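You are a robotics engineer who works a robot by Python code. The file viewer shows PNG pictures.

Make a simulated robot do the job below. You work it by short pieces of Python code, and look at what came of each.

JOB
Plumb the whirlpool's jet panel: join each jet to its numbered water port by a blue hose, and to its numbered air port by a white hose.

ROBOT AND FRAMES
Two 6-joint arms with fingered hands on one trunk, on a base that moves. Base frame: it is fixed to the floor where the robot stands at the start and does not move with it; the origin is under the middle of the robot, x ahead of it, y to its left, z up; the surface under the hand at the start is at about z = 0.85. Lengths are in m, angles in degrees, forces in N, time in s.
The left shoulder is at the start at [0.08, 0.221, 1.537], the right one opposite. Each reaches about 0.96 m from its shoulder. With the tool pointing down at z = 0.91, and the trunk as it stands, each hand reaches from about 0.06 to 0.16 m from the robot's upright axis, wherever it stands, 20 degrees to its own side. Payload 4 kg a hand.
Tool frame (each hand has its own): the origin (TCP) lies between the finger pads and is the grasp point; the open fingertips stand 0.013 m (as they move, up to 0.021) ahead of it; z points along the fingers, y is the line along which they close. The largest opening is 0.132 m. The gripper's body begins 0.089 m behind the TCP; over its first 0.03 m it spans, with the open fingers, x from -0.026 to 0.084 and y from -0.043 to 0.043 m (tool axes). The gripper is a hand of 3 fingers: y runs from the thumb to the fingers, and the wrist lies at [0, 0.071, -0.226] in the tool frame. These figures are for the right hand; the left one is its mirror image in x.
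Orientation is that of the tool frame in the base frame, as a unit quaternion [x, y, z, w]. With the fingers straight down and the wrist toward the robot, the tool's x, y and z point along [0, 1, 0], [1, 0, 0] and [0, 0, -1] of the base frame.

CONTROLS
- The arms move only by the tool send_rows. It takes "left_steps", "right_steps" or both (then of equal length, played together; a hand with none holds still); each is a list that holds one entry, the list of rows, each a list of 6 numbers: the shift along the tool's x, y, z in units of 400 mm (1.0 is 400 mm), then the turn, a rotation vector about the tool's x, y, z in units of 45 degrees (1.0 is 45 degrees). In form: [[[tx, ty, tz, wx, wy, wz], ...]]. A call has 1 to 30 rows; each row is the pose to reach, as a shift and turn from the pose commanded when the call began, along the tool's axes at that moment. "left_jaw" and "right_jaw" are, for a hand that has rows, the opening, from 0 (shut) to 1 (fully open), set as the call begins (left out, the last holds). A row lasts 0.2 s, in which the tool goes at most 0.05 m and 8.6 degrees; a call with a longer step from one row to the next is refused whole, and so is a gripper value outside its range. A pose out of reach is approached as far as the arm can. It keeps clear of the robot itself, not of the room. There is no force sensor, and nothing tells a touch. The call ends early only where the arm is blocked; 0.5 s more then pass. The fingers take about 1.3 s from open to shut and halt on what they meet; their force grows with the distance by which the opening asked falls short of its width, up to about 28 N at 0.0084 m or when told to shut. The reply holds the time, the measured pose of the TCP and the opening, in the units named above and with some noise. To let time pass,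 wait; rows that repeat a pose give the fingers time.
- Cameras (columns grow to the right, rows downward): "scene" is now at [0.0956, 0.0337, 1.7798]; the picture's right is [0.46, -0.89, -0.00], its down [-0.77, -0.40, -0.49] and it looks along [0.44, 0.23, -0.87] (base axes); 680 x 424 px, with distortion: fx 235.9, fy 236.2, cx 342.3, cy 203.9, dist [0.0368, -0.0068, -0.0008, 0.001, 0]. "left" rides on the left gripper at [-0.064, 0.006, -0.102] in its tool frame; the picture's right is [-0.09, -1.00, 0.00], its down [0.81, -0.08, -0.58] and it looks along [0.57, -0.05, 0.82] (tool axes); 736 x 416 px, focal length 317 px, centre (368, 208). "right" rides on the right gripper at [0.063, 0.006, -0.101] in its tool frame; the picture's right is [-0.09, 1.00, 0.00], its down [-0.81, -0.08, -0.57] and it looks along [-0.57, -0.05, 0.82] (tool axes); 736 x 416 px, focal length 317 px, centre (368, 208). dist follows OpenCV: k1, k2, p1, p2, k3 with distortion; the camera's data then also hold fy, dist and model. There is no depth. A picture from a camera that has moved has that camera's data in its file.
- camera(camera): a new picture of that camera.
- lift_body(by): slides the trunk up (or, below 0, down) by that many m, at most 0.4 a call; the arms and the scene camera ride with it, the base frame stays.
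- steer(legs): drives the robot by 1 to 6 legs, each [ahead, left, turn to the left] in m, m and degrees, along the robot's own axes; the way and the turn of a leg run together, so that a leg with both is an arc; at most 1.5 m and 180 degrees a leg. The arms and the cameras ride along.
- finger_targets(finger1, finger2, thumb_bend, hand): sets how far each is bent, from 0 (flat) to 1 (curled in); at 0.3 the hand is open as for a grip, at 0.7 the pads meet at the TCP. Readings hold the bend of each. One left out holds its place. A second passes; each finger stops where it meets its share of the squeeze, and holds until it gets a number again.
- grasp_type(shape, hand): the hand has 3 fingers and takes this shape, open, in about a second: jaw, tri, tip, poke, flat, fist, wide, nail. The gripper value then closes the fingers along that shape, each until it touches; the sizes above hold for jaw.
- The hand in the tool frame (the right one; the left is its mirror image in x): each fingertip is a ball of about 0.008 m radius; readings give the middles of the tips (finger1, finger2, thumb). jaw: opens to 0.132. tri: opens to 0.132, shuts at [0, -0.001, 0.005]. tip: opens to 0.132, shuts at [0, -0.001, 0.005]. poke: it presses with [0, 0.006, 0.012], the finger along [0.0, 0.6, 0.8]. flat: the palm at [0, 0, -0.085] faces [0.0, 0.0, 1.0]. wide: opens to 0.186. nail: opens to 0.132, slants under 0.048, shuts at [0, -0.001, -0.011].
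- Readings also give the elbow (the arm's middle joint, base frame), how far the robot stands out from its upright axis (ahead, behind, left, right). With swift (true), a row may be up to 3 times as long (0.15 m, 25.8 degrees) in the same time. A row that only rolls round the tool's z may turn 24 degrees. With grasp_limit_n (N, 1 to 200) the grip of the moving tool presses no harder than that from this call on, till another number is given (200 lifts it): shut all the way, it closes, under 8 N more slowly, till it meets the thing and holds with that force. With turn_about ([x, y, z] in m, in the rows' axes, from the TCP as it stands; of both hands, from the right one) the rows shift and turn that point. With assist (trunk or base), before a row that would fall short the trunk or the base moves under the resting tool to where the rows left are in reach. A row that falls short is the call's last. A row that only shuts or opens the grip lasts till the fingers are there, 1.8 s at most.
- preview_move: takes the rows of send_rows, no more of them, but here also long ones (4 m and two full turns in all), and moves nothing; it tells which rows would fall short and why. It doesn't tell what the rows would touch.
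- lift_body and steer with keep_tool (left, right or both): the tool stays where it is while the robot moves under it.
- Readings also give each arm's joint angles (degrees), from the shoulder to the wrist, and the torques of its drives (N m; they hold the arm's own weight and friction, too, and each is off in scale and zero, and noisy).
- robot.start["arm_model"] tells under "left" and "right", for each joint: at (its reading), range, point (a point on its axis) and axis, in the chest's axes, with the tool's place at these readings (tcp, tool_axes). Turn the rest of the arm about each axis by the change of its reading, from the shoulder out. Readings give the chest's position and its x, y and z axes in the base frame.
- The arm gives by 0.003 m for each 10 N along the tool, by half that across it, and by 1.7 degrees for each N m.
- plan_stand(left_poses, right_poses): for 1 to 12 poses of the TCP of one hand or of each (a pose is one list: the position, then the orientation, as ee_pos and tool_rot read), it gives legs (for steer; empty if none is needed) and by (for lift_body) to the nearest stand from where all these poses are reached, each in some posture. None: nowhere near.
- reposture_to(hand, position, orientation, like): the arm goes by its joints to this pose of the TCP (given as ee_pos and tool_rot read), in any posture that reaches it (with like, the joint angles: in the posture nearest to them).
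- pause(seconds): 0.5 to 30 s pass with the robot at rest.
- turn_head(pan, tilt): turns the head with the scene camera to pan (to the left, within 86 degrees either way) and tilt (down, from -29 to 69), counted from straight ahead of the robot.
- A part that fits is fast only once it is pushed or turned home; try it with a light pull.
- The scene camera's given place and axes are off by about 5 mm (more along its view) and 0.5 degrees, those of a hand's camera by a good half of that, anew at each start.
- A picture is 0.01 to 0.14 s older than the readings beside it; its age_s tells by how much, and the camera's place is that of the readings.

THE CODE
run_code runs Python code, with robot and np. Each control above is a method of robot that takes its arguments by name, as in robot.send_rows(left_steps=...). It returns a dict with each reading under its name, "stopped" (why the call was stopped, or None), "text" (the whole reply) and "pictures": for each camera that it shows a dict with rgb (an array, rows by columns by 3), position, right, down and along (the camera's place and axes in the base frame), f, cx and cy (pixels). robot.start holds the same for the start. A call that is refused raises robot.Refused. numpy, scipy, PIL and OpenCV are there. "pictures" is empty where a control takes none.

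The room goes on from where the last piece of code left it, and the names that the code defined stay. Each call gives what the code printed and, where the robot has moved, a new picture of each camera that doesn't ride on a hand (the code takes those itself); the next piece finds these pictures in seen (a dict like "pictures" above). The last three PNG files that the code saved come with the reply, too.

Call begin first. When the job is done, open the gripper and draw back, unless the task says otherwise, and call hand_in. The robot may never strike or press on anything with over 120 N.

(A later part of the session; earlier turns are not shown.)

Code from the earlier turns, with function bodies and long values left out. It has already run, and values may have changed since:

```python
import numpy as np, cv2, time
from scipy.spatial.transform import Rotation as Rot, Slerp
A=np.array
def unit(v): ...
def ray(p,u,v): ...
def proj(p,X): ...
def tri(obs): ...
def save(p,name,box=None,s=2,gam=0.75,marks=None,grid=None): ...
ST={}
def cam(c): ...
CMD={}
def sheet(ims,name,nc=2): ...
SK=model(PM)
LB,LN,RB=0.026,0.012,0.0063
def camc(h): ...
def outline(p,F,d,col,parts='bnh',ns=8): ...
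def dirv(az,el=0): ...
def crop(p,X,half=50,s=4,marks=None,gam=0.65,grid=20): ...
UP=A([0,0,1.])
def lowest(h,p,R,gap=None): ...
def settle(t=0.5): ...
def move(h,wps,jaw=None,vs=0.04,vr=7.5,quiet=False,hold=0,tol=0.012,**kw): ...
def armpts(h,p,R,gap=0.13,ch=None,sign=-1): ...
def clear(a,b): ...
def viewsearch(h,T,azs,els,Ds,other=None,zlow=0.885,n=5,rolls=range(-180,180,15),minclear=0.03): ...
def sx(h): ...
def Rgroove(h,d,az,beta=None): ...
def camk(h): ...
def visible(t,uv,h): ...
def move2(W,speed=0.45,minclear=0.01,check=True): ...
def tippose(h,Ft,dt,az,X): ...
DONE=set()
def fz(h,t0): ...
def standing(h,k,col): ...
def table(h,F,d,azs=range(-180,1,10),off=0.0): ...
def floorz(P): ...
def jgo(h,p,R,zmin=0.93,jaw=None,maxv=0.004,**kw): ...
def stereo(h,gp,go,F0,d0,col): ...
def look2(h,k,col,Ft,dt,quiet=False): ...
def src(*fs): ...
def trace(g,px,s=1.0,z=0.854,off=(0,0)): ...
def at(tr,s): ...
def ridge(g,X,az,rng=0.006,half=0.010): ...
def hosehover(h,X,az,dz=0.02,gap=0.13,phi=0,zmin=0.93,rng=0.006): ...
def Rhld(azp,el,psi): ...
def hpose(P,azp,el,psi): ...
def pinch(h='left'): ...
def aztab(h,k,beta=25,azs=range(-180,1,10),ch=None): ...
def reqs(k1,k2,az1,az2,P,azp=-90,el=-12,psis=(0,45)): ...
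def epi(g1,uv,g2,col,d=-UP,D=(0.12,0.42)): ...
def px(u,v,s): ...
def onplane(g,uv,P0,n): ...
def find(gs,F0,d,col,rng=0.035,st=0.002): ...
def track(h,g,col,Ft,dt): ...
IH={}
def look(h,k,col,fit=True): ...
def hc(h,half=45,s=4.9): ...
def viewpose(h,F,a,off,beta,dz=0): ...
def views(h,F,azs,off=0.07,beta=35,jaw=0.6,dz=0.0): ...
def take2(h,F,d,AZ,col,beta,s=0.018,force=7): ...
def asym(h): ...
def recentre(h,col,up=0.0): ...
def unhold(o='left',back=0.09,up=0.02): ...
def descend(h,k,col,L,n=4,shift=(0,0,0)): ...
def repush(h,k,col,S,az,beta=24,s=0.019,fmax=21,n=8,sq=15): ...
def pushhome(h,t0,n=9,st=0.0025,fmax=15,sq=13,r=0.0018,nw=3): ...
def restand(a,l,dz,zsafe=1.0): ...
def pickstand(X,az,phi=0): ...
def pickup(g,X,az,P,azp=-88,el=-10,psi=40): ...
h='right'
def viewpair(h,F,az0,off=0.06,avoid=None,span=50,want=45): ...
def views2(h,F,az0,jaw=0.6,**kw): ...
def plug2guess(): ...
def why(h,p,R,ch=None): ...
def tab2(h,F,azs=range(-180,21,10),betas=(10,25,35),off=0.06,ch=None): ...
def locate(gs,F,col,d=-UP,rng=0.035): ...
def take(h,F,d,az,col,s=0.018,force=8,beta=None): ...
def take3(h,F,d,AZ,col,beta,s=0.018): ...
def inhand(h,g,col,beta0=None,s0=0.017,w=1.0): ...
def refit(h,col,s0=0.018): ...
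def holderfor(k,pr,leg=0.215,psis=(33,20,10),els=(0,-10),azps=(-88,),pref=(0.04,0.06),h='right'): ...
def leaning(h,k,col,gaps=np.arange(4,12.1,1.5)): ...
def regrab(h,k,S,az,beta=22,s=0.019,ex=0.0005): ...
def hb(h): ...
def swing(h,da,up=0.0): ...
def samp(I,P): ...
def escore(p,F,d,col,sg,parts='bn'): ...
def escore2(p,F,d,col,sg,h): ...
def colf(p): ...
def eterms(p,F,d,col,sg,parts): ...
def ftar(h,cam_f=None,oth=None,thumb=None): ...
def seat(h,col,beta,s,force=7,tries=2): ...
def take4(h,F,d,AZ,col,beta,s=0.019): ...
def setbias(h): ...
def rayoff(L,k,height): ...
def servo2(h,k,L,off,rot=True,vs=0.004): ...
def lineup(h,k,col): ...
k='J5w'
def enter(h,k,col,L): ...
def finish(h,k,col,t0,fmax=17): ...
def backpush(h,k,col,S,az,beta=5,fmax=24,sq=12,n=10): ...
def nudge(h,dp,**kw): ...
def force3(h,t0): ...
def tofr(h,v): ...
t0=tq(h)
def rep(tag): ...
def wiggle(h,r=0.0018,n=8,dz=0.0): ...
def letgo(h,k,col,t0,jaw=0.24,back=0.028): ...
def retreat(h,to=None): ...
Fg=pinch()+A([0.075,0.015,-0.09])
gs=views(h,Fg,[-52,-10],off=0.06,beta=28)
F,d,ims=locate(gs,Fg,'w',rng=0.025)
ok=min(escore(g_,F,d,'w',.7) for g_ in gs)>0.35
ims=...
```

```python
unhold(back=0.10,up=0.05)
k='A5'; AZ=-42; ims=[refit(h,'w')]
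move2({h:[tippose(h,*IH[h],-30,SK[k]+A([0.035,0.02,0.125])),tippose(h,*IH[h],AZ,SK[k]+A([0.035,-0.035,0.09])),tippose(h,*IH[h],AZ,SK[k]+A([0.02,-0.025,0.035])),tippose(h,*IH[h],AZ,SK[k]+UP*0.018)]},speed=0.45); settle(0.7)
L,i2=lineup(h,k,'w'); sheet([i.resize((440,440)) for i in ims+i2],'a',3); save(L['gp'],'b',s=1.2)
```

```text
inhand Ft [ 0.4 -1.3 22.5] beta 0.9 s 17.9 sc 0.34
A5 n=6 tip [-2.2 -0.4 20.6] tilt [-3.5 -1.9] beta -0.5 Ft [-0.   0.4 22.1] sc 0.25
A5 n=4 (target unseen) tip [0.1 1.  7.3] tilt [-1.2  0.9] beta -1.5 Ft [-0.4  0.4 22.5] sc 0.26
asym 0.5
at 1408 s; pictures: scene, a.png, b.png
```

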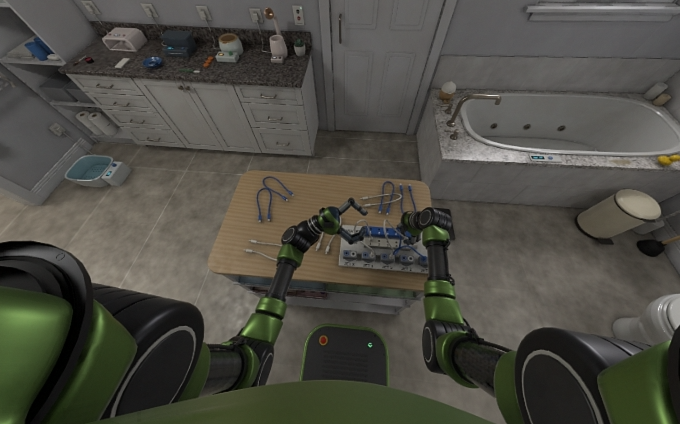

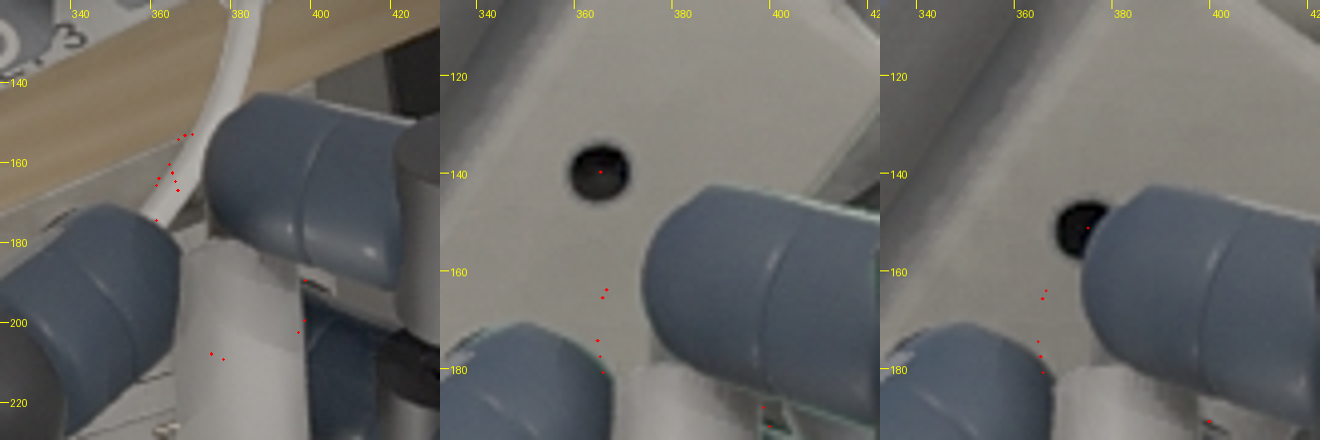

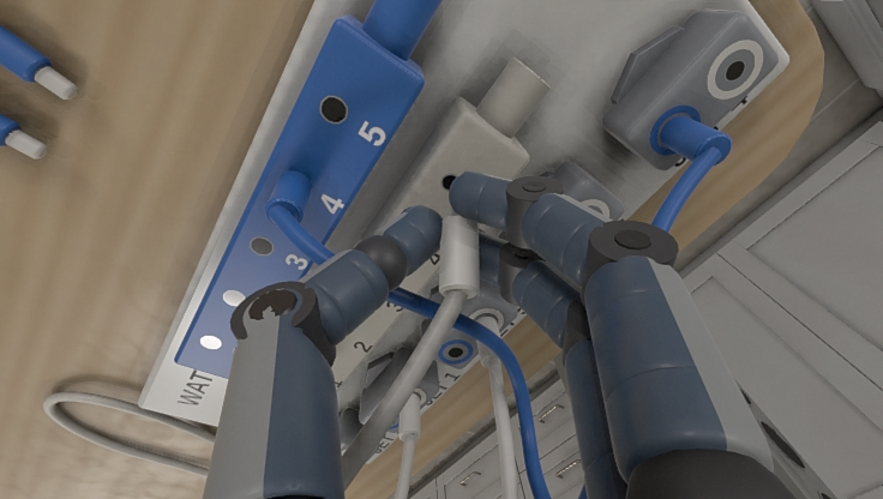

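```python
print(ST['right_fingertips'])
g=camc(h); Ft,dt,t,b=inhand(h,g,'w',s0=0.001); uv=outline(t,Ft,dt,'w','bn')[0]; IH[h]=(Ft,dt)
print('inhand Ft',(Ft*1000).round(1),dt,'s %.1f'%((Ft-[0,Ft[1],.0044])@dt*1000),'sc %.2f'%-b.fun)
ims=[crop(t,(378,200),70,3.4,uv[visible(t,uv,h)])]
cand=viewsearch('left',SK[k]+UP*0.015,[-120,-130,-110,-140,-100,-50,-40,-30,-20],[20,28,35],[0.24,0.28],zlow=0.885)
sheet(ims,'a',1); save(cam('scene'),'s',box=(320,190,460,280),s=8,grid=20)
```

```text
[[0.0122, 0.0063, 0.0048], [-0.0122, 0.0058, 0.0065], [-0.0002, -0.0122, 0.0025]]
inhand Ft [0.9 2.5 5.2] [0.5169 0.1041 0.8497] s 1.2 sc 0.39
[(-110, 20, 0.28, -150, 17, np.float64(0.07)), (-110, 20, 0.28, -165, 21, np.float64(0.077)), (-110, 20, 0.28, -180, 19, np.float64(0.085)), (-110, 20, 0.24, -180, 16, np.float64(0.059)), (-100, 20, 0.28, -135, 29, np.float64(0.065))]
at 1408 s; pictures: a.png, s.png
```

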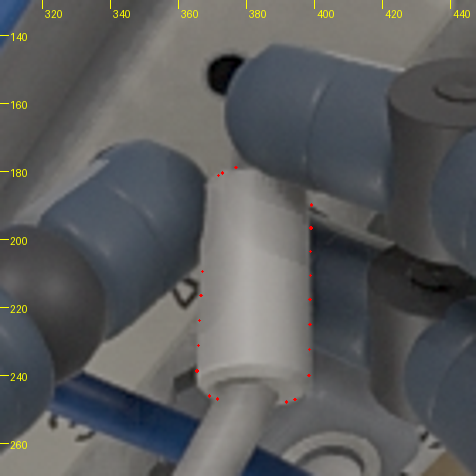

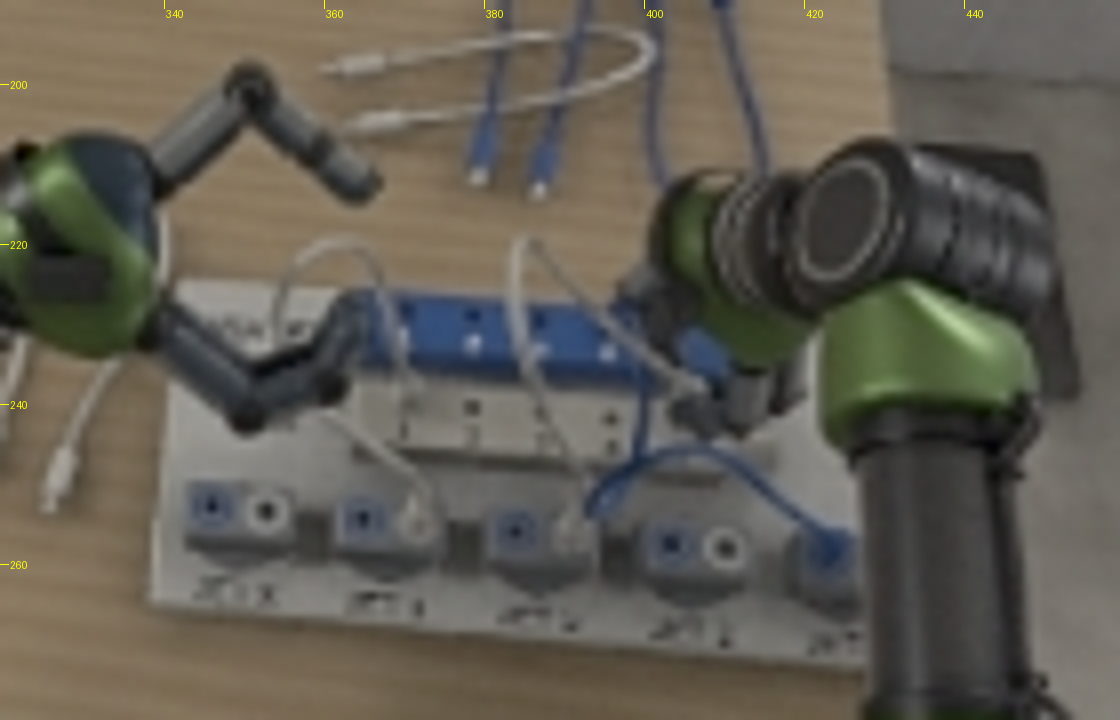

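```python
p0,R0=CMD[h]; R1=Rgroove(h,-UP,-25,25)
move2({h:[(p0+A([0.025,-0.015,0.03]),R0),(p0+A([0.035,0.0,0.08]),R0),(A([0.545,-0.095,1.04]),R1)]},speed=0.22); settle(1.0)
move('left',CMD['left'],jaw=0.7,hold=3,quiet=True,grasp_limit_n=200)
move2({'left':hpose([0.46,0.04,1.15],-85,-12,20)},speed=0.5); settle(0.7)
gl=camk('left'); gr=camk('right'); gsn=cam('scene')
save(gl,'a',s=1.5,grid=50); save(gr,'b',s=1.5,grid=50); save(gsn,'s',box=(320,180,460,270),s=8,grid=20); print(ST['right_fingertips'])
```

```text
[[0.0122, 0.0063, 0.0048], [-0.0122, 0.0046, 0.0055], [-0.0002, -0.0122, 0.0025]]
at 1420 s; pictures: scene, a.png, b.png, s.png
```

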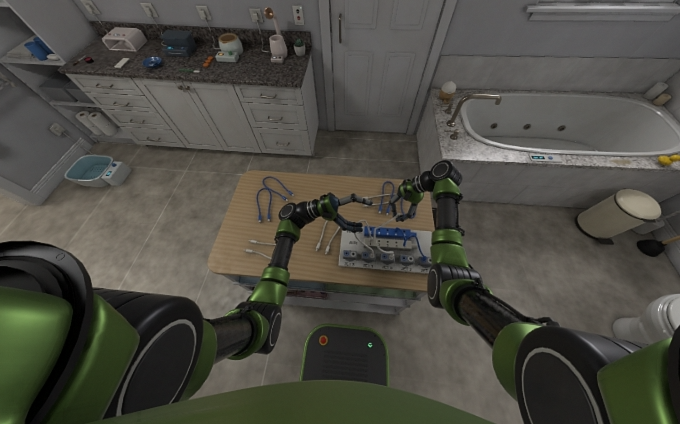

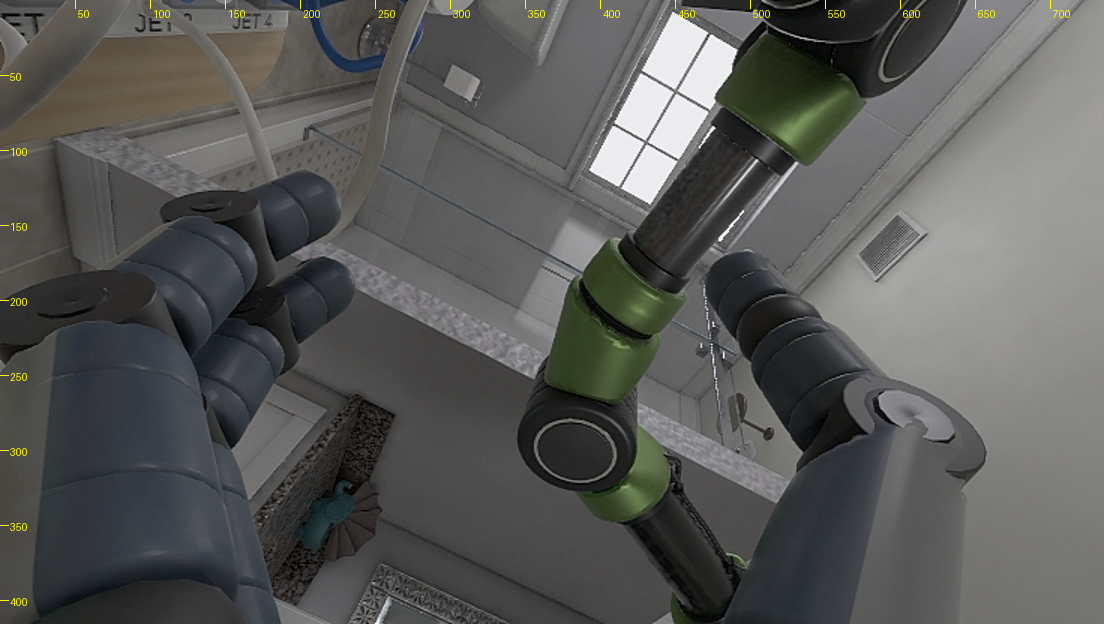

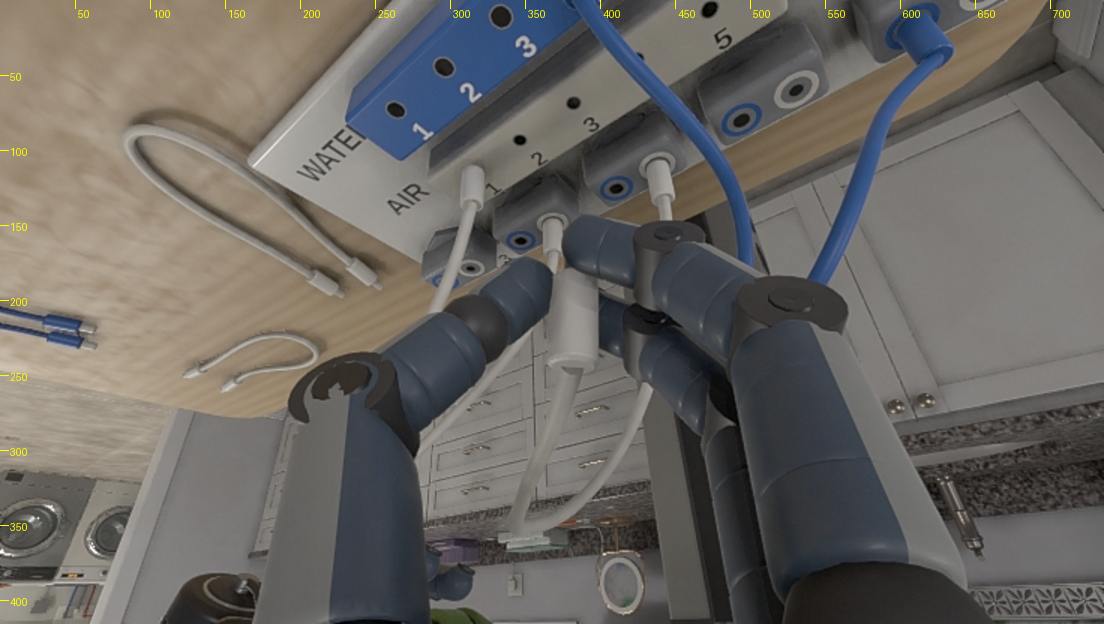

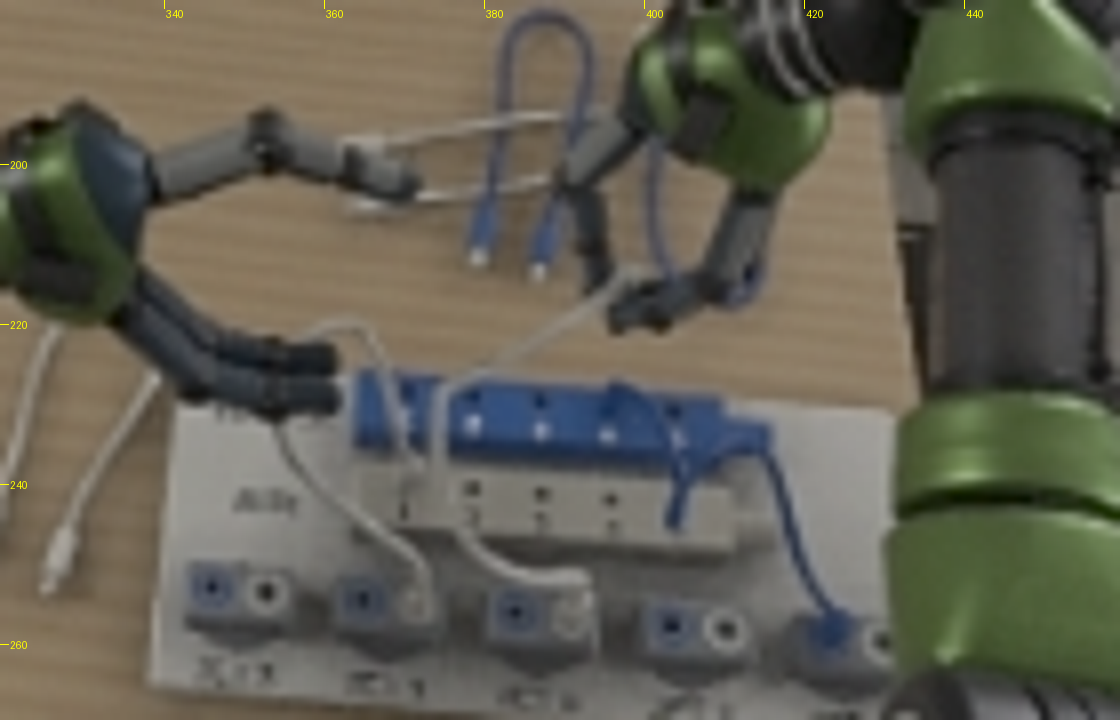

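```python
def dens(poly,s=1.0,off=(0,0),n=60):
    P=A(poly,float)/s-.5+A(off); c=np.r_[0,np.cumsum(np.linalg.norm(np.diff(P,axis=0),axis=1))]; t=np.linspace(0,c[-1],n)
    return np.stack([np.interp(t,c,P[:,0]),np.interp(t,c,P[:,1])],1)
def curve3(g1,P1,g2,P2):
    R2=A([ray(g2,*p) for p in P2]); o1,o2=A(g1['position']),A(g2['position']); out=[]
    for p in P1:
        r=ray(g1,*p); n=np.cross(r,R2); dist=np.abs(n@(o2-o1))/np.linalg.norm(n,axis=1); j=int(np.argmin(dist))
        out.append((tri([(g1,*p),(g2,*P2[j])])[0],dist[j],j))
    return out
PL=dens([(415,0),(392,70),(375,160),(345,210)],1.5,n=8); PR=dens([(570,375),(545,440),(522,505),(515,525)],1.5); PS=dens([(610,295),(540,335),(480,372),(445,392),(438,440),(440,500)],8,(320,180))
B=CMD[h][0]+CMD[h][1].apply(IH[h][0]-IH[h][1]*LB); print('plug back',B)
for a,b in zip(curve3(gl,PL,gr,PR),curve3(gl,PL,gsn,PS)): print(a[0],round(a[1]*1000,1),a[2],'|',b[0],round(b[1]*1000,1),b[2],'| %.3f'%np.linalg.norm(a[0]-B))
```

```text
plug back [ 0.5412 -0.093   1.0606]
[ 0.4988 -0.0612  1.0608] 0.2 21 | [ 0.4989 -0.0595  1.0617] 0.1 16 | 0.053
[ 0.4885 -0.0518  1.0645] 0.3 29 | [ 0.4884 -0.0506  1.065 ] 0.3 21 | 0.067
[ 0.4786 -0.0427  1.068 ] 0.2 36 | [ 0.4783 -0.0418  1.0683] 0.9 26 | 0.081
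[ 0.4694 -0.0333  1.0731] 0.3 44 | [ 0.469  -0.0346  1.0722] 0.4 30 | 0.094
[ 0.4607 -0.025   1.0774] 0.2 50 | [ 0.4599 -0.0273  1.0766] 0.1 34 | 0.107
[ 0.4523 -0.0167  1.082 ] 0.3 56 | [ 0.4509 -0.0208  1.0806] 0.2 38 | 0.119
[ 0.4434 -0.0098  1.0829] 0.4 58 | [ 0.4381 -0.0214  1.0779] 0.8 44 | 0.130
[ 0.4345 -0.0034  1.0829] 0.6 59 | [ 0.4248 -0.0226  1.0747] 0.0 50 | 0.141
at 1420 s; pictures: none, as the robot has not moved
```

```python
PL1=dens([(0,110),(50,60),(95,0)],1.5,n=4); PS1=dens([(412,470),(395,400),(375,345),(350,322),(310,335),(280,420),(340,500),(415,570)],8,(320,180),n=100)
for a in curve3(gl,PL1,gsn,PS1): print(a[0],round(a[1]*1000,1),a[2])
def Rpinch(t,azp,el):
    """holder orientation with tool -x along t (toward the short end), pointing as near to (azp,el) as it can"""
    x=-unit(t); z=dirv(azp,el); z=unit(z-x*(z@x)); return Rot.from_matrix(np.stack([x,np.cross(z,x),z],1))
Xh=A([0.4693,-0.034,1.0726]); th=unit(A([0.4785,-0.0422,1.068])-A([0.4603,-0.026,1.077])); print(th)
for yaw in(0,12,20):
  for el in(-10,-25,-40):
    R=Rpinch(Rot.from_euler('z',yaw,degrees=True).apply(th),-110,el); p=Xh-R.apply([0,0,-0.012])
    print(yaw,el,why('left',p,R),why('left',p-R.apply([0,0,0.05]),R),round(clear(armpts(h,*CMD[h],0.005),armpts('left',p,R,0.04)),3),R.apply([0,0,1]).round(2),round(lowest('left',p,R,0.04),3))
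```

```text
[0.4454 0.0498 1.031 ] 2.4 59
[ 0.4244 -0.0053  0.9729] 0.0 89
[0.4646 0.046  1.0403] 0.1 50
[0.4748 0.0444 1.045 ] 0.5 45
[ 0.7007 -0.6237 -0.3465]
0 -10   ---    ---  0.035 [-0.67 -0.74 -0.04] 0.959
0 -25   ---    ---  0.019 [-0.71 -0.64 -0.3 ] 1.018
0 -40   ---    ---  0.006 [-0.69 -0.48 -0.54] 1.029
12 -10   ---    ---  0.053 [-0.52 -0.85 -0.1 ] 0.973
12 -25   ---    ---  0.04 [-0.57 -0.75 -0.34] 1.024
12 -40   ---    ---  0.028 [-0.58 -0.6  -0.56] 1.03
20 -10   ---    ---  0.065 [-0.41 -0.9  -0.14] 0.983
20 -25   ---    ---  0.053 [-0.47 -0.8  -0.37] 1.025
20 -40    5r     5r  0.042 [-0.49 -0.66 -0.58] 1.03
at 1420 s; pictures: none, as the robot has not moved
```

```python
move2({'left':hpose([0.47,0.085,1.15],-90,-22,25)},speed=0.5)
move2({h:(A([0.555,-0.045,1.09]),CMD[h][1])},speed=0.2); settle(1.0)
gl=camk('left'); gr=camk('right'); gsn=cam('scene')
save(gl,'a',s=1.5,grid=50); save(gr,'b',s=1.5,grid=50); save(gsn,'s',box=(320,180,460,270),s=8,grid=20); print(ST['right_fingertips'])
```

```text
[[0.0122, 0.0063, 0.0048], [-0.0122, 0.0046, 0.0055], [-0.0002, -0.0122, 0.0025]]
at 1425 s; pictures: scene, a.png, b.png, s.png
```

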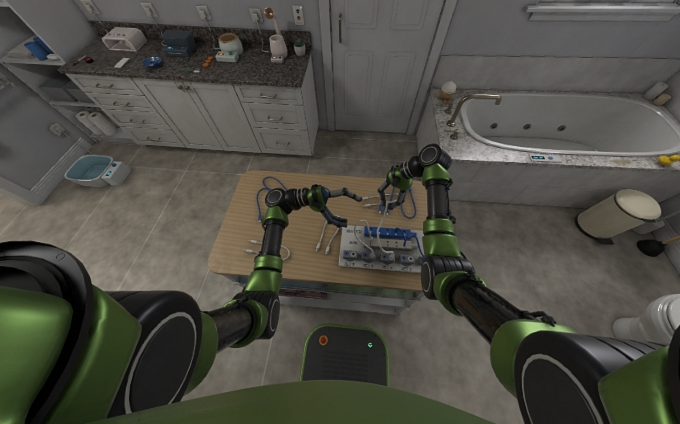

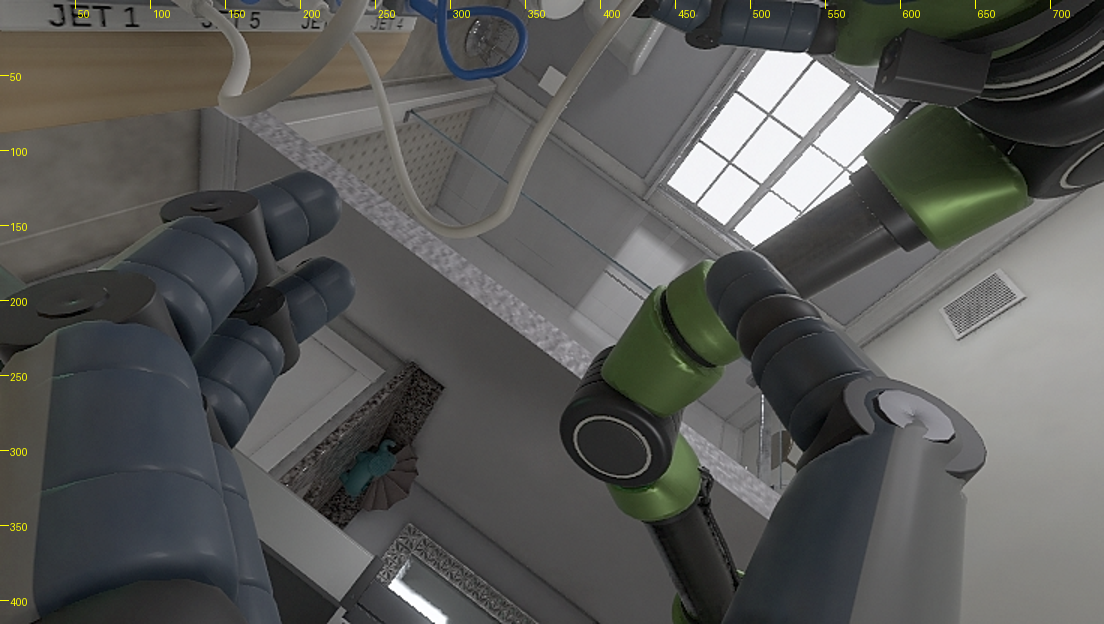

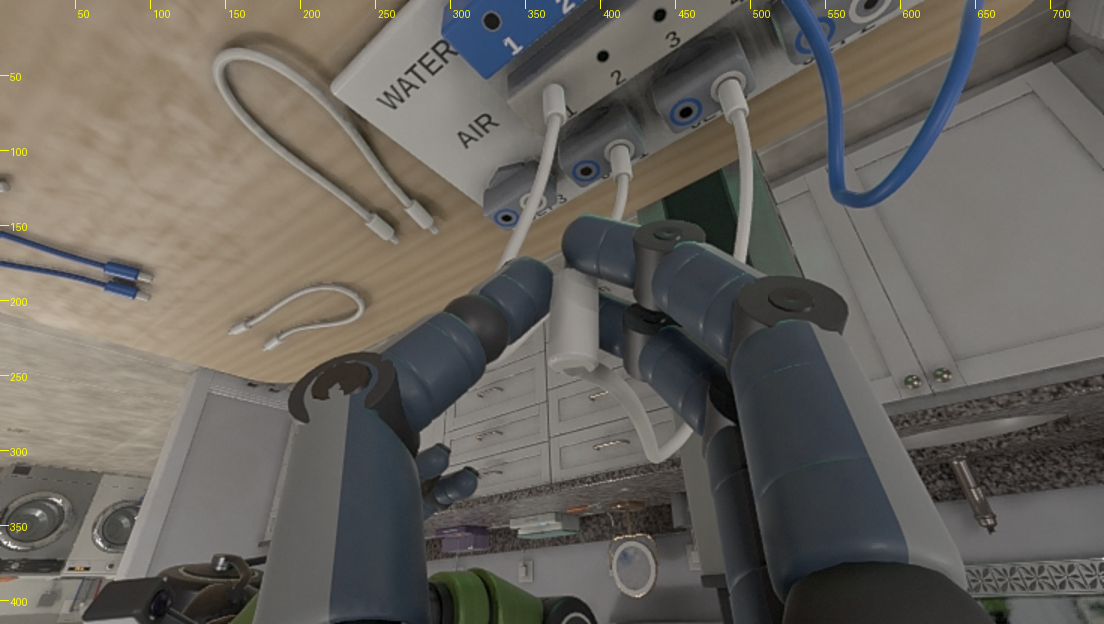

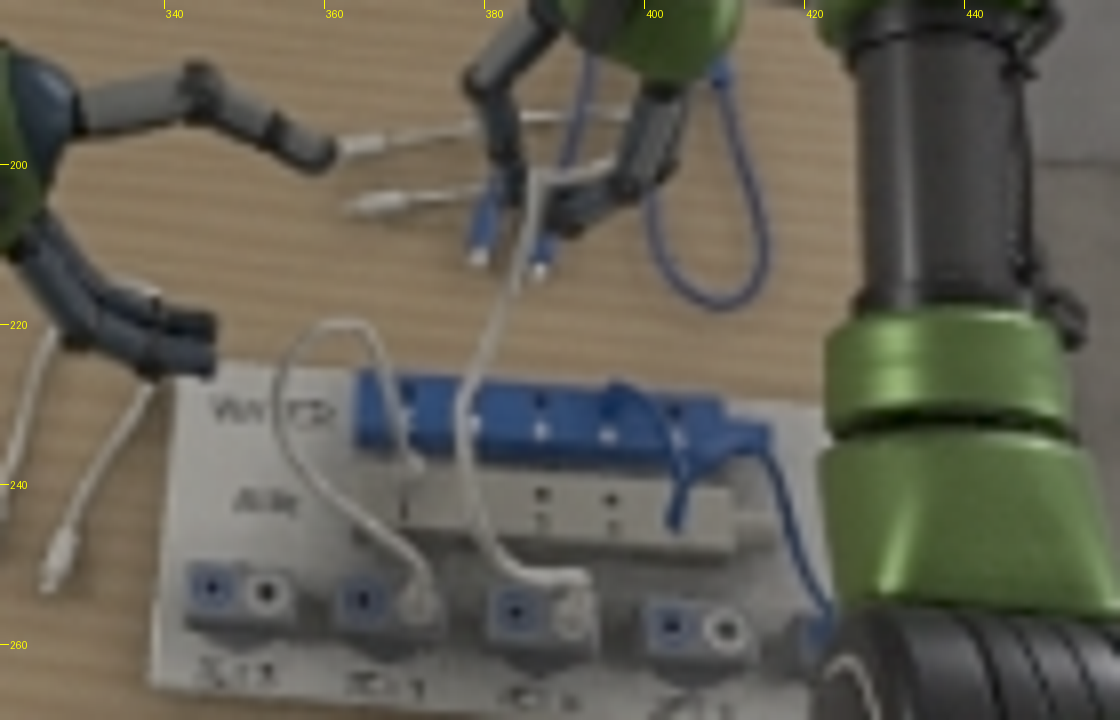

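```python
PL=dens([(628,5),(585,62),(548,120),(520,170),(503,212),(465,231)],1.5,n=12); PR=dens([(580,372),(612,385),(635,410),(648,445),(657,457)],1.5); PS=dens([(536,185),(522,270),(492,350),(466,400),(463,440),(472,510)],8,(320,180),n=120)
B=CMD[h][0]+CMD[h][1].apply(IH[h][0]-IH[h][1]*LB); print('plug back',B); C=[]
for a,b in zip(curve3(gl,PL,gr,PR),curve3(gl,PL,gsn,PS)): print(a[0],round(a[1]*1000,1),a[2],'|',b[0],round(b[1]*1000,1),b[2],'| %.3f'%np.linalg.norm(a[0]-B)); C.append((a[0]+b[0])/2)
C=A(C); i=int(np.argmin(np.abs(np.linalg.norm(C-B,axis=1)-0.1))); Xh=C[i]; th=unit(C[i-1]-C[i+1]); print(Xh,th)
for yaw in(0,12):
  for el in(-10,-25):
    R=Rpinch(Rot.from_euler('z',yaw,degrees=True).apply(th),-100,el); p=Xh-R.apply([0,0,-0.012])
    print(yaw,el,why('left',p,R),why('left',p-R.apply([0,0,0.05]),R),round(clear(armpts(h,*CMD[h],0.005),armpts('left',p,R,0.04)),3),R.apply([0,0,1]).round(2),round(lowest('left',p,R,0.04),3))
```

```text
plug back [ 0.5512 -0.043   1.1106]
[ 0.5344 -0.038   1.1053] 0.1 2 | [ 0.5347 -0.0445  1.1037] 0.1 11 | 0.018
[ 0.5254 -0.0378  1.1039] 0.2 8 | [ 0.5253 -0.0445  1.1022] 0.1 18 | 0.027
[ 0.5157 -0.0381  1.1025] 0.1 15 | [ 0.5156 -0.0444  1.1009] 0.2 25 | 0.037
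[ 0.5059 -0.0369  1.1014] 0.2 20 | [ 0.5051 -0.0437  1.0995] 0.4 33 | 0.047
[ 0.4955 -0.0357  1.1012] 0.2 26 | [ 0.4948 -0.0418  1.0995] 0.1 40 | 0.057
[ 0.4849 -0.0343  1.1009] 0.1 31 | [ 0.4838 -0.0398  1.0993] 0.2 48 | 0.068
[ 0.474  -0.0322  1.1011] 0.0 36 | [ 0.4726 -0.0377  1.0995] 0.2 56 | 0.079
[ 0.4629 -0.0294  1.1018] 0.0 41 | [ 0.4613 -0.0351  1.1003] 0.0 64 | 0.090
[ 0.4517 -0.0267  1.103 ] 0.3 46 | [ 0.4499 -0.0318  1.1018] 0.1 72 | 0.101
[ 0.4401 -0.0242  1.1053] 0.2 52 | [ 0.4383 -0.0286  1.1042] 0.1 80 | 0.113
[ 0.4292 -0.0207  1.1023] 0.0 52 | [ 0.4248 -0.03    1.0997] 0.1 92 | 0.124
[ 0.4188 -0.0165  1.0965] 0.3 49 | [ 0.4091 -0.0351  1.0904] 0.2 108 | 0.136
[ 0.4508 -0.0293  1.1024] [ 0.9575 -0.2435 -0.1543]
0 -10    76     36  0.046 [-0.27 -0.95 -0.16] 1.012
0 -25   136     96  0.038 [-0.29 -0.87 -0.41] 1.056
12 -10   206    166  0.068 [-0.07 -0.98 -0.19] 1.019
12 -25   266    216  0.061 [-0.1  -0.9  -0.43] 1.056
at 1425 s; pictures: none, as the robot has not moved
```

```python
R=Rpinch(Rot.from_euler('z',6,degrees=True).apply(th),-100,-22); p=Xh-R.apply([0,0,-0.0112])
move('left',CMD['left'],jaw=0.22,hold=4,quiet=True,grasp_limit_n=200)
move2({'left':[(p-R.apply([0,0,0.04]),R)]},speed=0.5); move2({'left':(p,R)},speed=0.15); settle(1.0)
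gl=camk('left'); gr=camk('right'); mk=proj(gr,p+R.apply(A(ST['left_fingertips'])))
sheet([crop(gl,(350,190),80,3.2),crop(gr,Xh,60,4.27,mk)],'a',2); print(ST['left_fingertips'])
```

```text
[[-0.0119, 0.0221, -0.0109], [0.0119, 0.0222, -0.0112], [-0.0002, -0.0231, -0.0116]]
at 1433 s; pictures: scene, a.png
```

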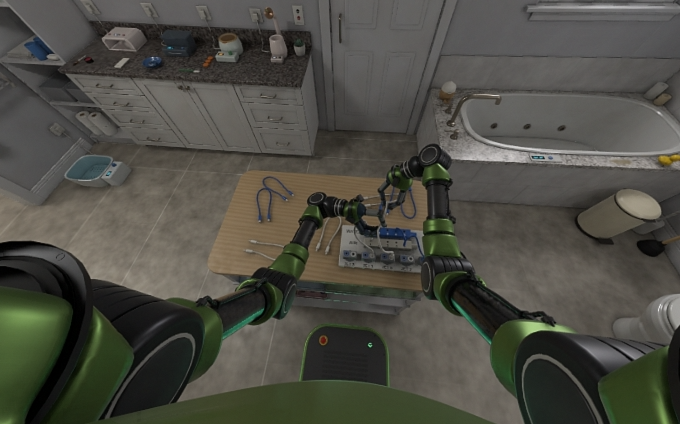

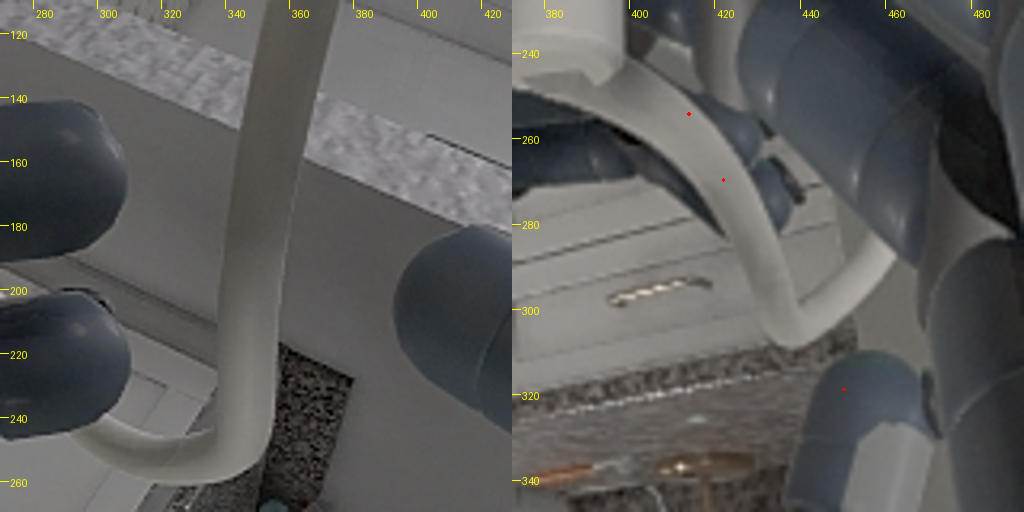

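```python
nudge('left',-R.apply([0,0,0.004]),vs=0.003,quiet=True)
move('left',CMD['left'],jaw=0,hold=9,grasp_limit_n=8,quiet=True); settle(); print(ST['left_fingertips'],ST['left_finger_gap'])
gl=camk('left'); gr=camk('right'); sheet([crop(gl,(350,190),80,3.2),crop(gr,Xh,60,4.27)],'a',2)
```

```text
[[-0.0119, 0.009, -0.0101], [0.0122, 0.0079, -0.0102], [0.0, -0.0102, -0.0109]] 0.0
at 1437 s; pictures: scene, a.png
```

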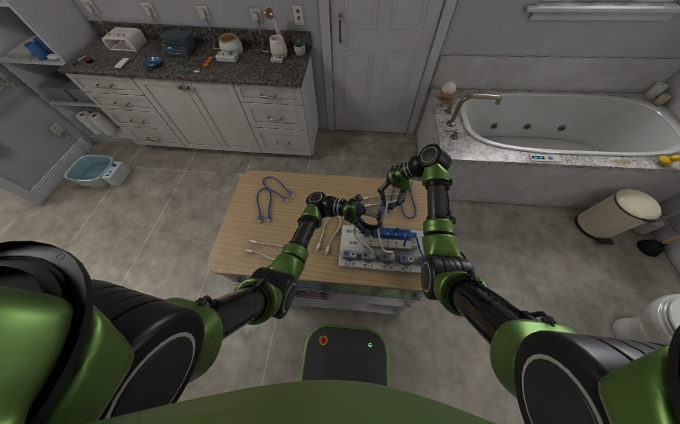

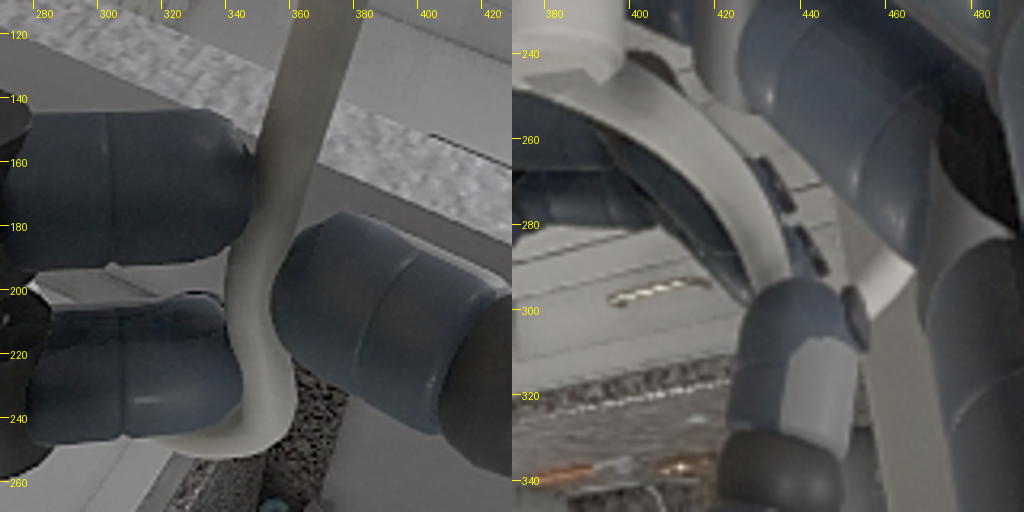

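```python
move(h,CMD[h],jaw=0.5,hold=6,quiet=True,grasp_limit_n=200); nudge(h,dirv(-25)*0.06+UP*0.01,vs=0.015,quiet=True)
move2({'left':hpose([0.44,-0.06,1.125],-85,-8,42)},speed=0.35); settle(1.0)
Fg=pinch()+A([0.07,0.01,-0.09])
gs=views(h,Fg,[-52,-10],off=0.06,beta=28)
F,d,ims=locate(gs,Fg,'w',rng=0.035); print(F-pinch()); table(h,F,d,range(-50,21,10))
ok=min(escore(g_,F,d,'w',.7) for g_ in gs)>0.35
if ok: ims+=take4(h,F,d,-20,'w',26)
sheet([i.resize((440,440)) for i in ims],'a',3)
```

```text
view az -52 beta 28 margin 16
view az -10 beta 28 margin 12
locate [ 0.5168 -0.0522  1.0315] [ 0.007   0.0034 -1.    ] [np.float64(0.5), np.float64(0.64)]
[ 0.0768  0.0078 -0.0935]
az      -50  -40  -30  -20  -10    0   10   20
marg     16   24   23   18   12    8    3    0
clear    36   45   50   56   57   47   37   28
marg     20   28   23   19   15   12    7    2
clear    70   78   86   93   90   80   67   53
take: shift [ 0.4 -0.5  0.5] depth diff -0.1 sc 0.46
seat: s 18.1 y -1.4 beta 30 sc 0.38
[[0.012, 0.009, 0.0055], [-0.0124, 0.0046, 0.0047], [0.0003, -0.0115, 0.0043]] asym 4.4
inhand Ft [ 5.8  1.8 21.4] beta 19.5 s 17.9 sc 0.38
at 1464 s; pictures: scene, a.png
```

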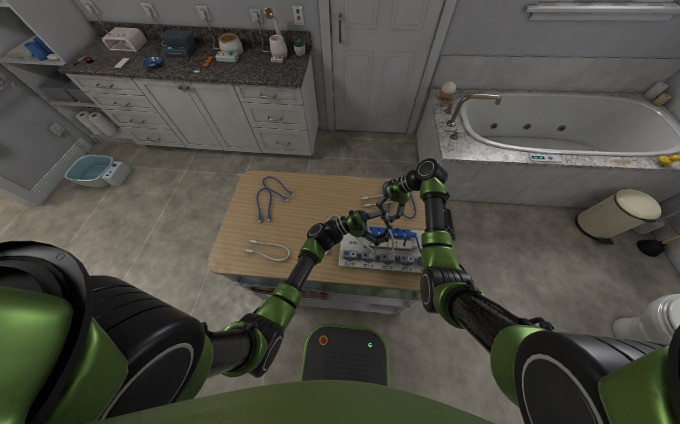

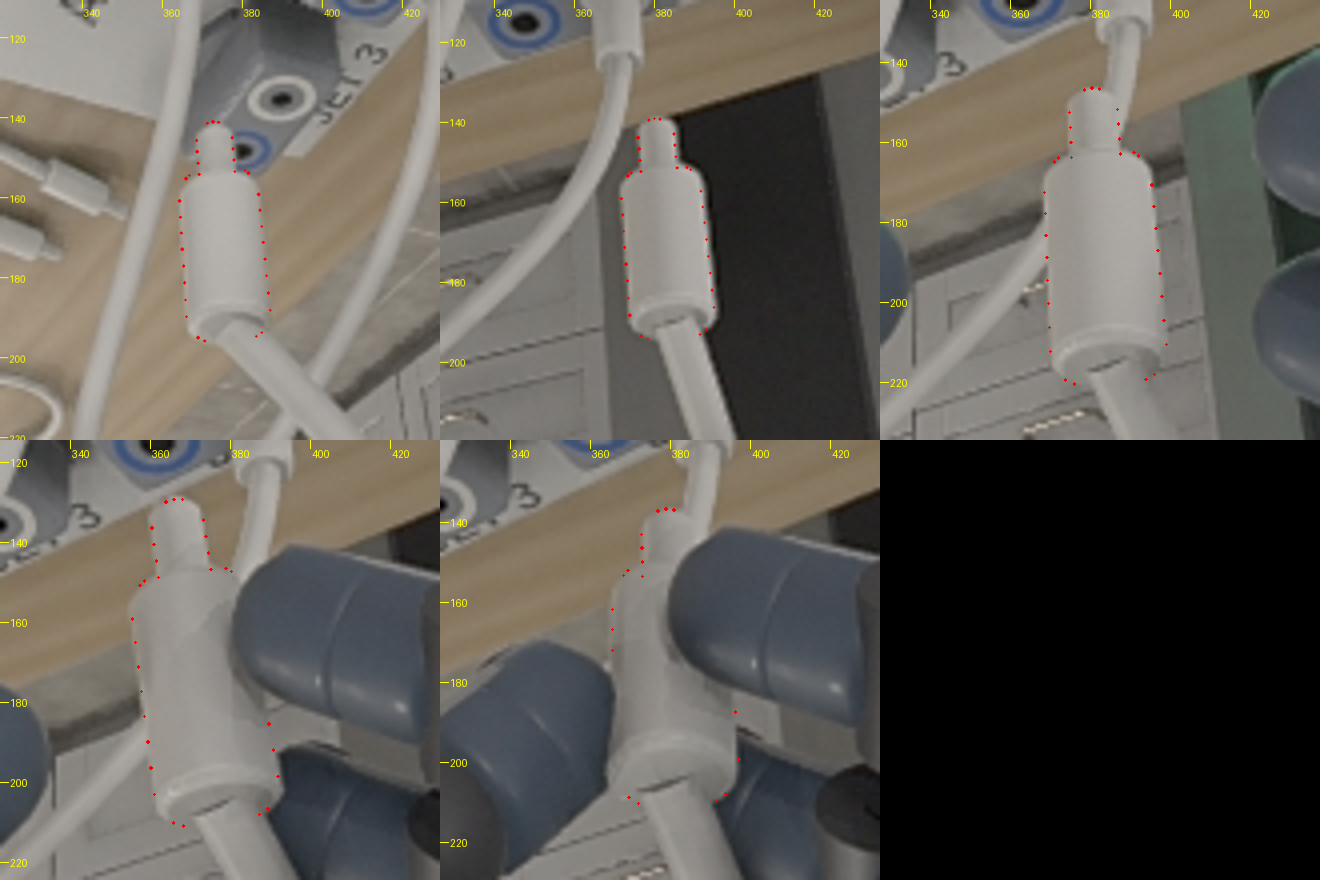

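```python
o='left'; ims=[]
move(o,CMD[o],jaw=0.12,hold=3,quiet=True,grasp_limit_n=200); ims.append(crop(camc(h),(400,260),150,1.45))
z=CMD[o][1].apply([0,0,1]); y=CMD[o][1].apply([0,1,0])
move(o,(CMD[o][0]-z*0.018,CMD[o][1]),vs=0.005,quiet=True); settle(); ims.append(crop(camc(h),(400,260),150,1.45))
move(o,(CMD[o][0]-z*0.02,CMD[o][1]),vs=0.007,quiet=True); settle(); ims.append(crop(camc(h),(400,260),150,1.45))
sheet(ims,'a',3); save(camc('left'),'b',s=1.2); print(ST['right_fingertips'])
```

```text
[[0.0124, 0.0102, 0.0048], [-0.0124, 0.0046, 0.0047], [0.0, -0.0111, 0.0024]]
at 1470 s; pictures: scene, a.png, b.png
```

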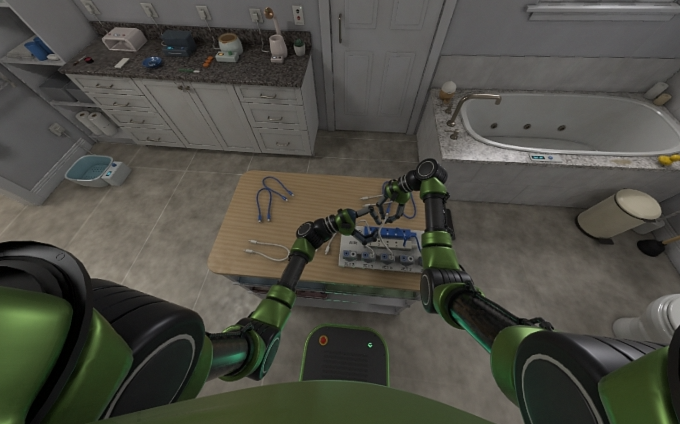

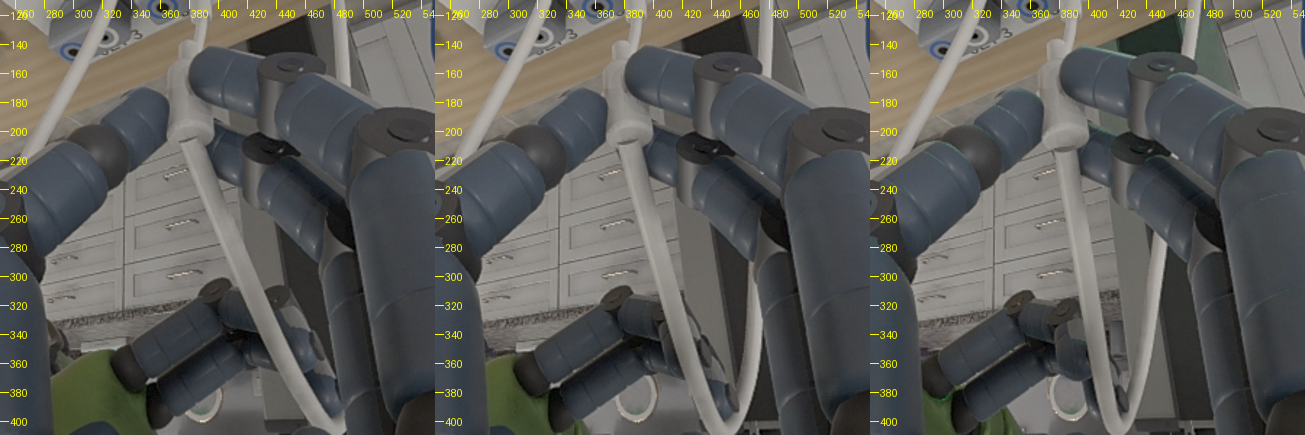

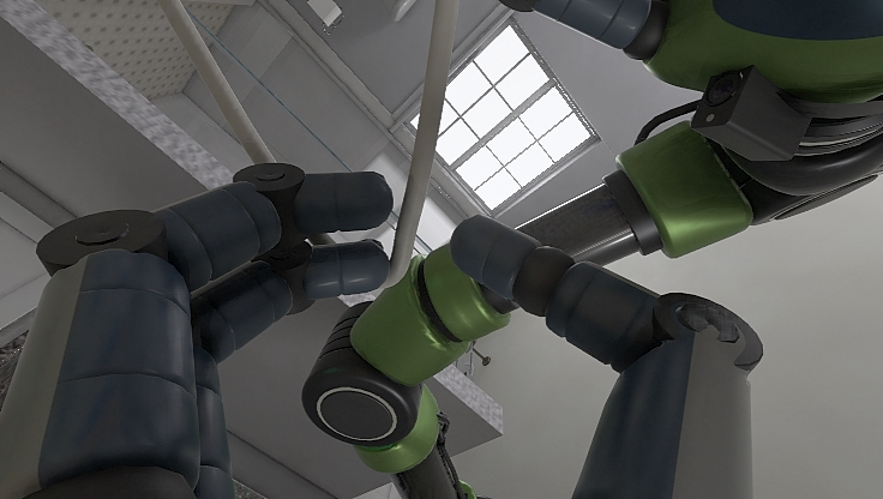

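```python
move(o,(CMD[o][0]-z*0.03,CMD[o][1]),vs=0.01,quiet=True)
move(o,CMD[o],jaw=0.0,hold=3,quiet=True,grasp_limit_n=5)
move(o,(CMD[o][0]-z*0.08+UP*0.03,CMD[o][1]),vs=0.015,quiet=True); settle()
def unhold(o='left'):
    move(o,CMD[o],jaw=0.11,hold=3,quiet=True,grasp_limit_n=200); z=CMD[o][1].apply([0,0,1])
    move(o,(CMD[o][0]-z*0.06,CMD[o][1]),vs=0.007,quiet=True); im=crop(camc('right' if o=='left' else 'left'),(400,260),150,1.47)
    move(o,CMD[o],jaw=0.0,hold=2,quiet=True,grasp_limit_n=5); move(o,(CMD[o][0]-z*0.08+UP*0.03,CMD[o][1]),vs=0.015,quiet=True); return im
k='A5'; AZ=-42; ims=[refit(h,'w')]
if IH[h][0][2]>0.018:
    move2({h:[tippose(h,*IH[h],-30,SK[k]+A([0.035,0.02,0.125])),tippose(h,*IH[h],AZ,SK[k]+A([0.035,-0.035,0.09])),tippose(h,*IH[h],AZ,SK[k]+A([0.02,-0.025,0.035])),tippose(h,*IH[h],AZ,SK[k]+UP*0.018)]},speed=0.5); settle(0.5)
    L,i2=lineup(h,k,'w'); ims+=i2; save(L['gp'],'b',s=1.2)
sheet([i.resize((440,440)) for i in ims],'a',3)
```

```text
inhand Ft [ 5.3  1.5 20.2] beta 19.1 s 16.7 sc 0.40
A5 n=10 tip [ 1.5  1.1 18.9] tilt [-0.7  1.6] beta 17.7 Ft [ 4.9  1.3 20.5] sc 0.41
A5 n=7 tip [-1.5  0.4  8.6] tilt [-0.1  0.4] beta 17.5 Ft [ 4.9  1.2 20.6] sc 0.41
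asym 3.6
at 1480 s; pictures: scene, b.png, a.png
```

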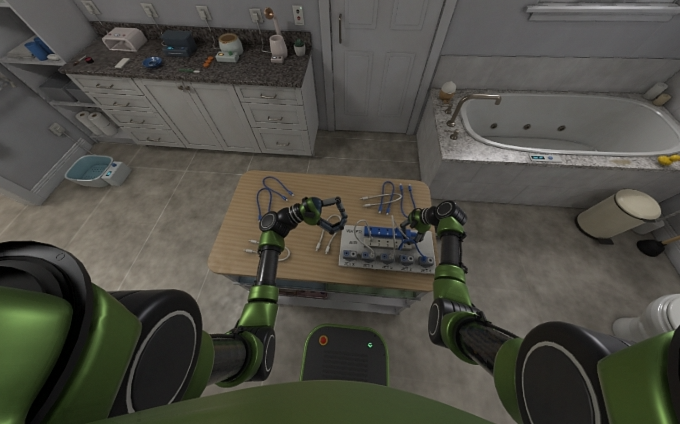

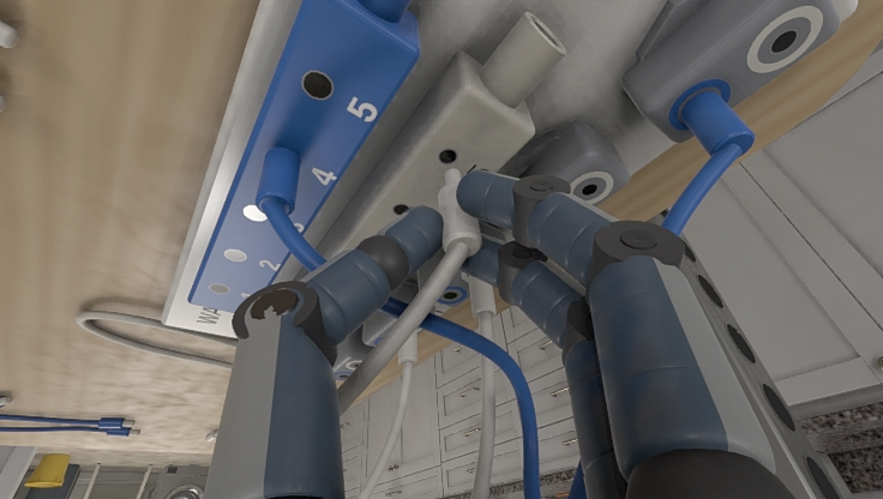

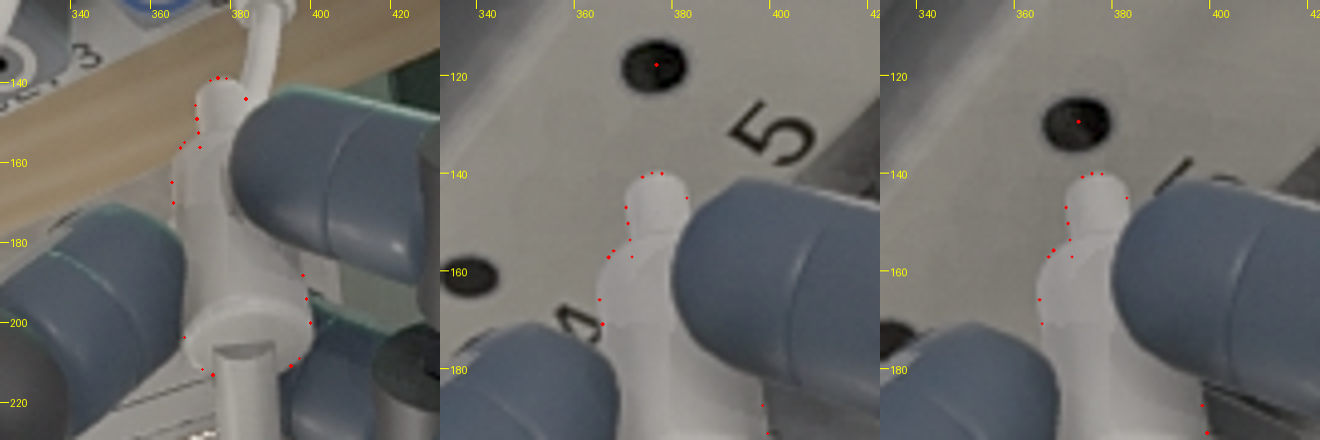

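```python
t0,ims=enter(h,k,'w',L); sheet(ims,'a',3)
```

```text
A5 n=4 (target unseen) tip [ 2.1 -0.6  3.3] tilt [-0.   0.4] beta 17.6 Ft [ 4.9  1.3 20.6] sc 0.46
A5 n=4 (target unseen) tip [ 0.8 -0.1  1.4] tilt [-0.   0.4] beta 17.6 Ft [ 4.9  1.3 20.6] sc 0.00
forces [-0.2  1.   1.6  3.4]
at 1487 s; pictures: scene, a.png
```

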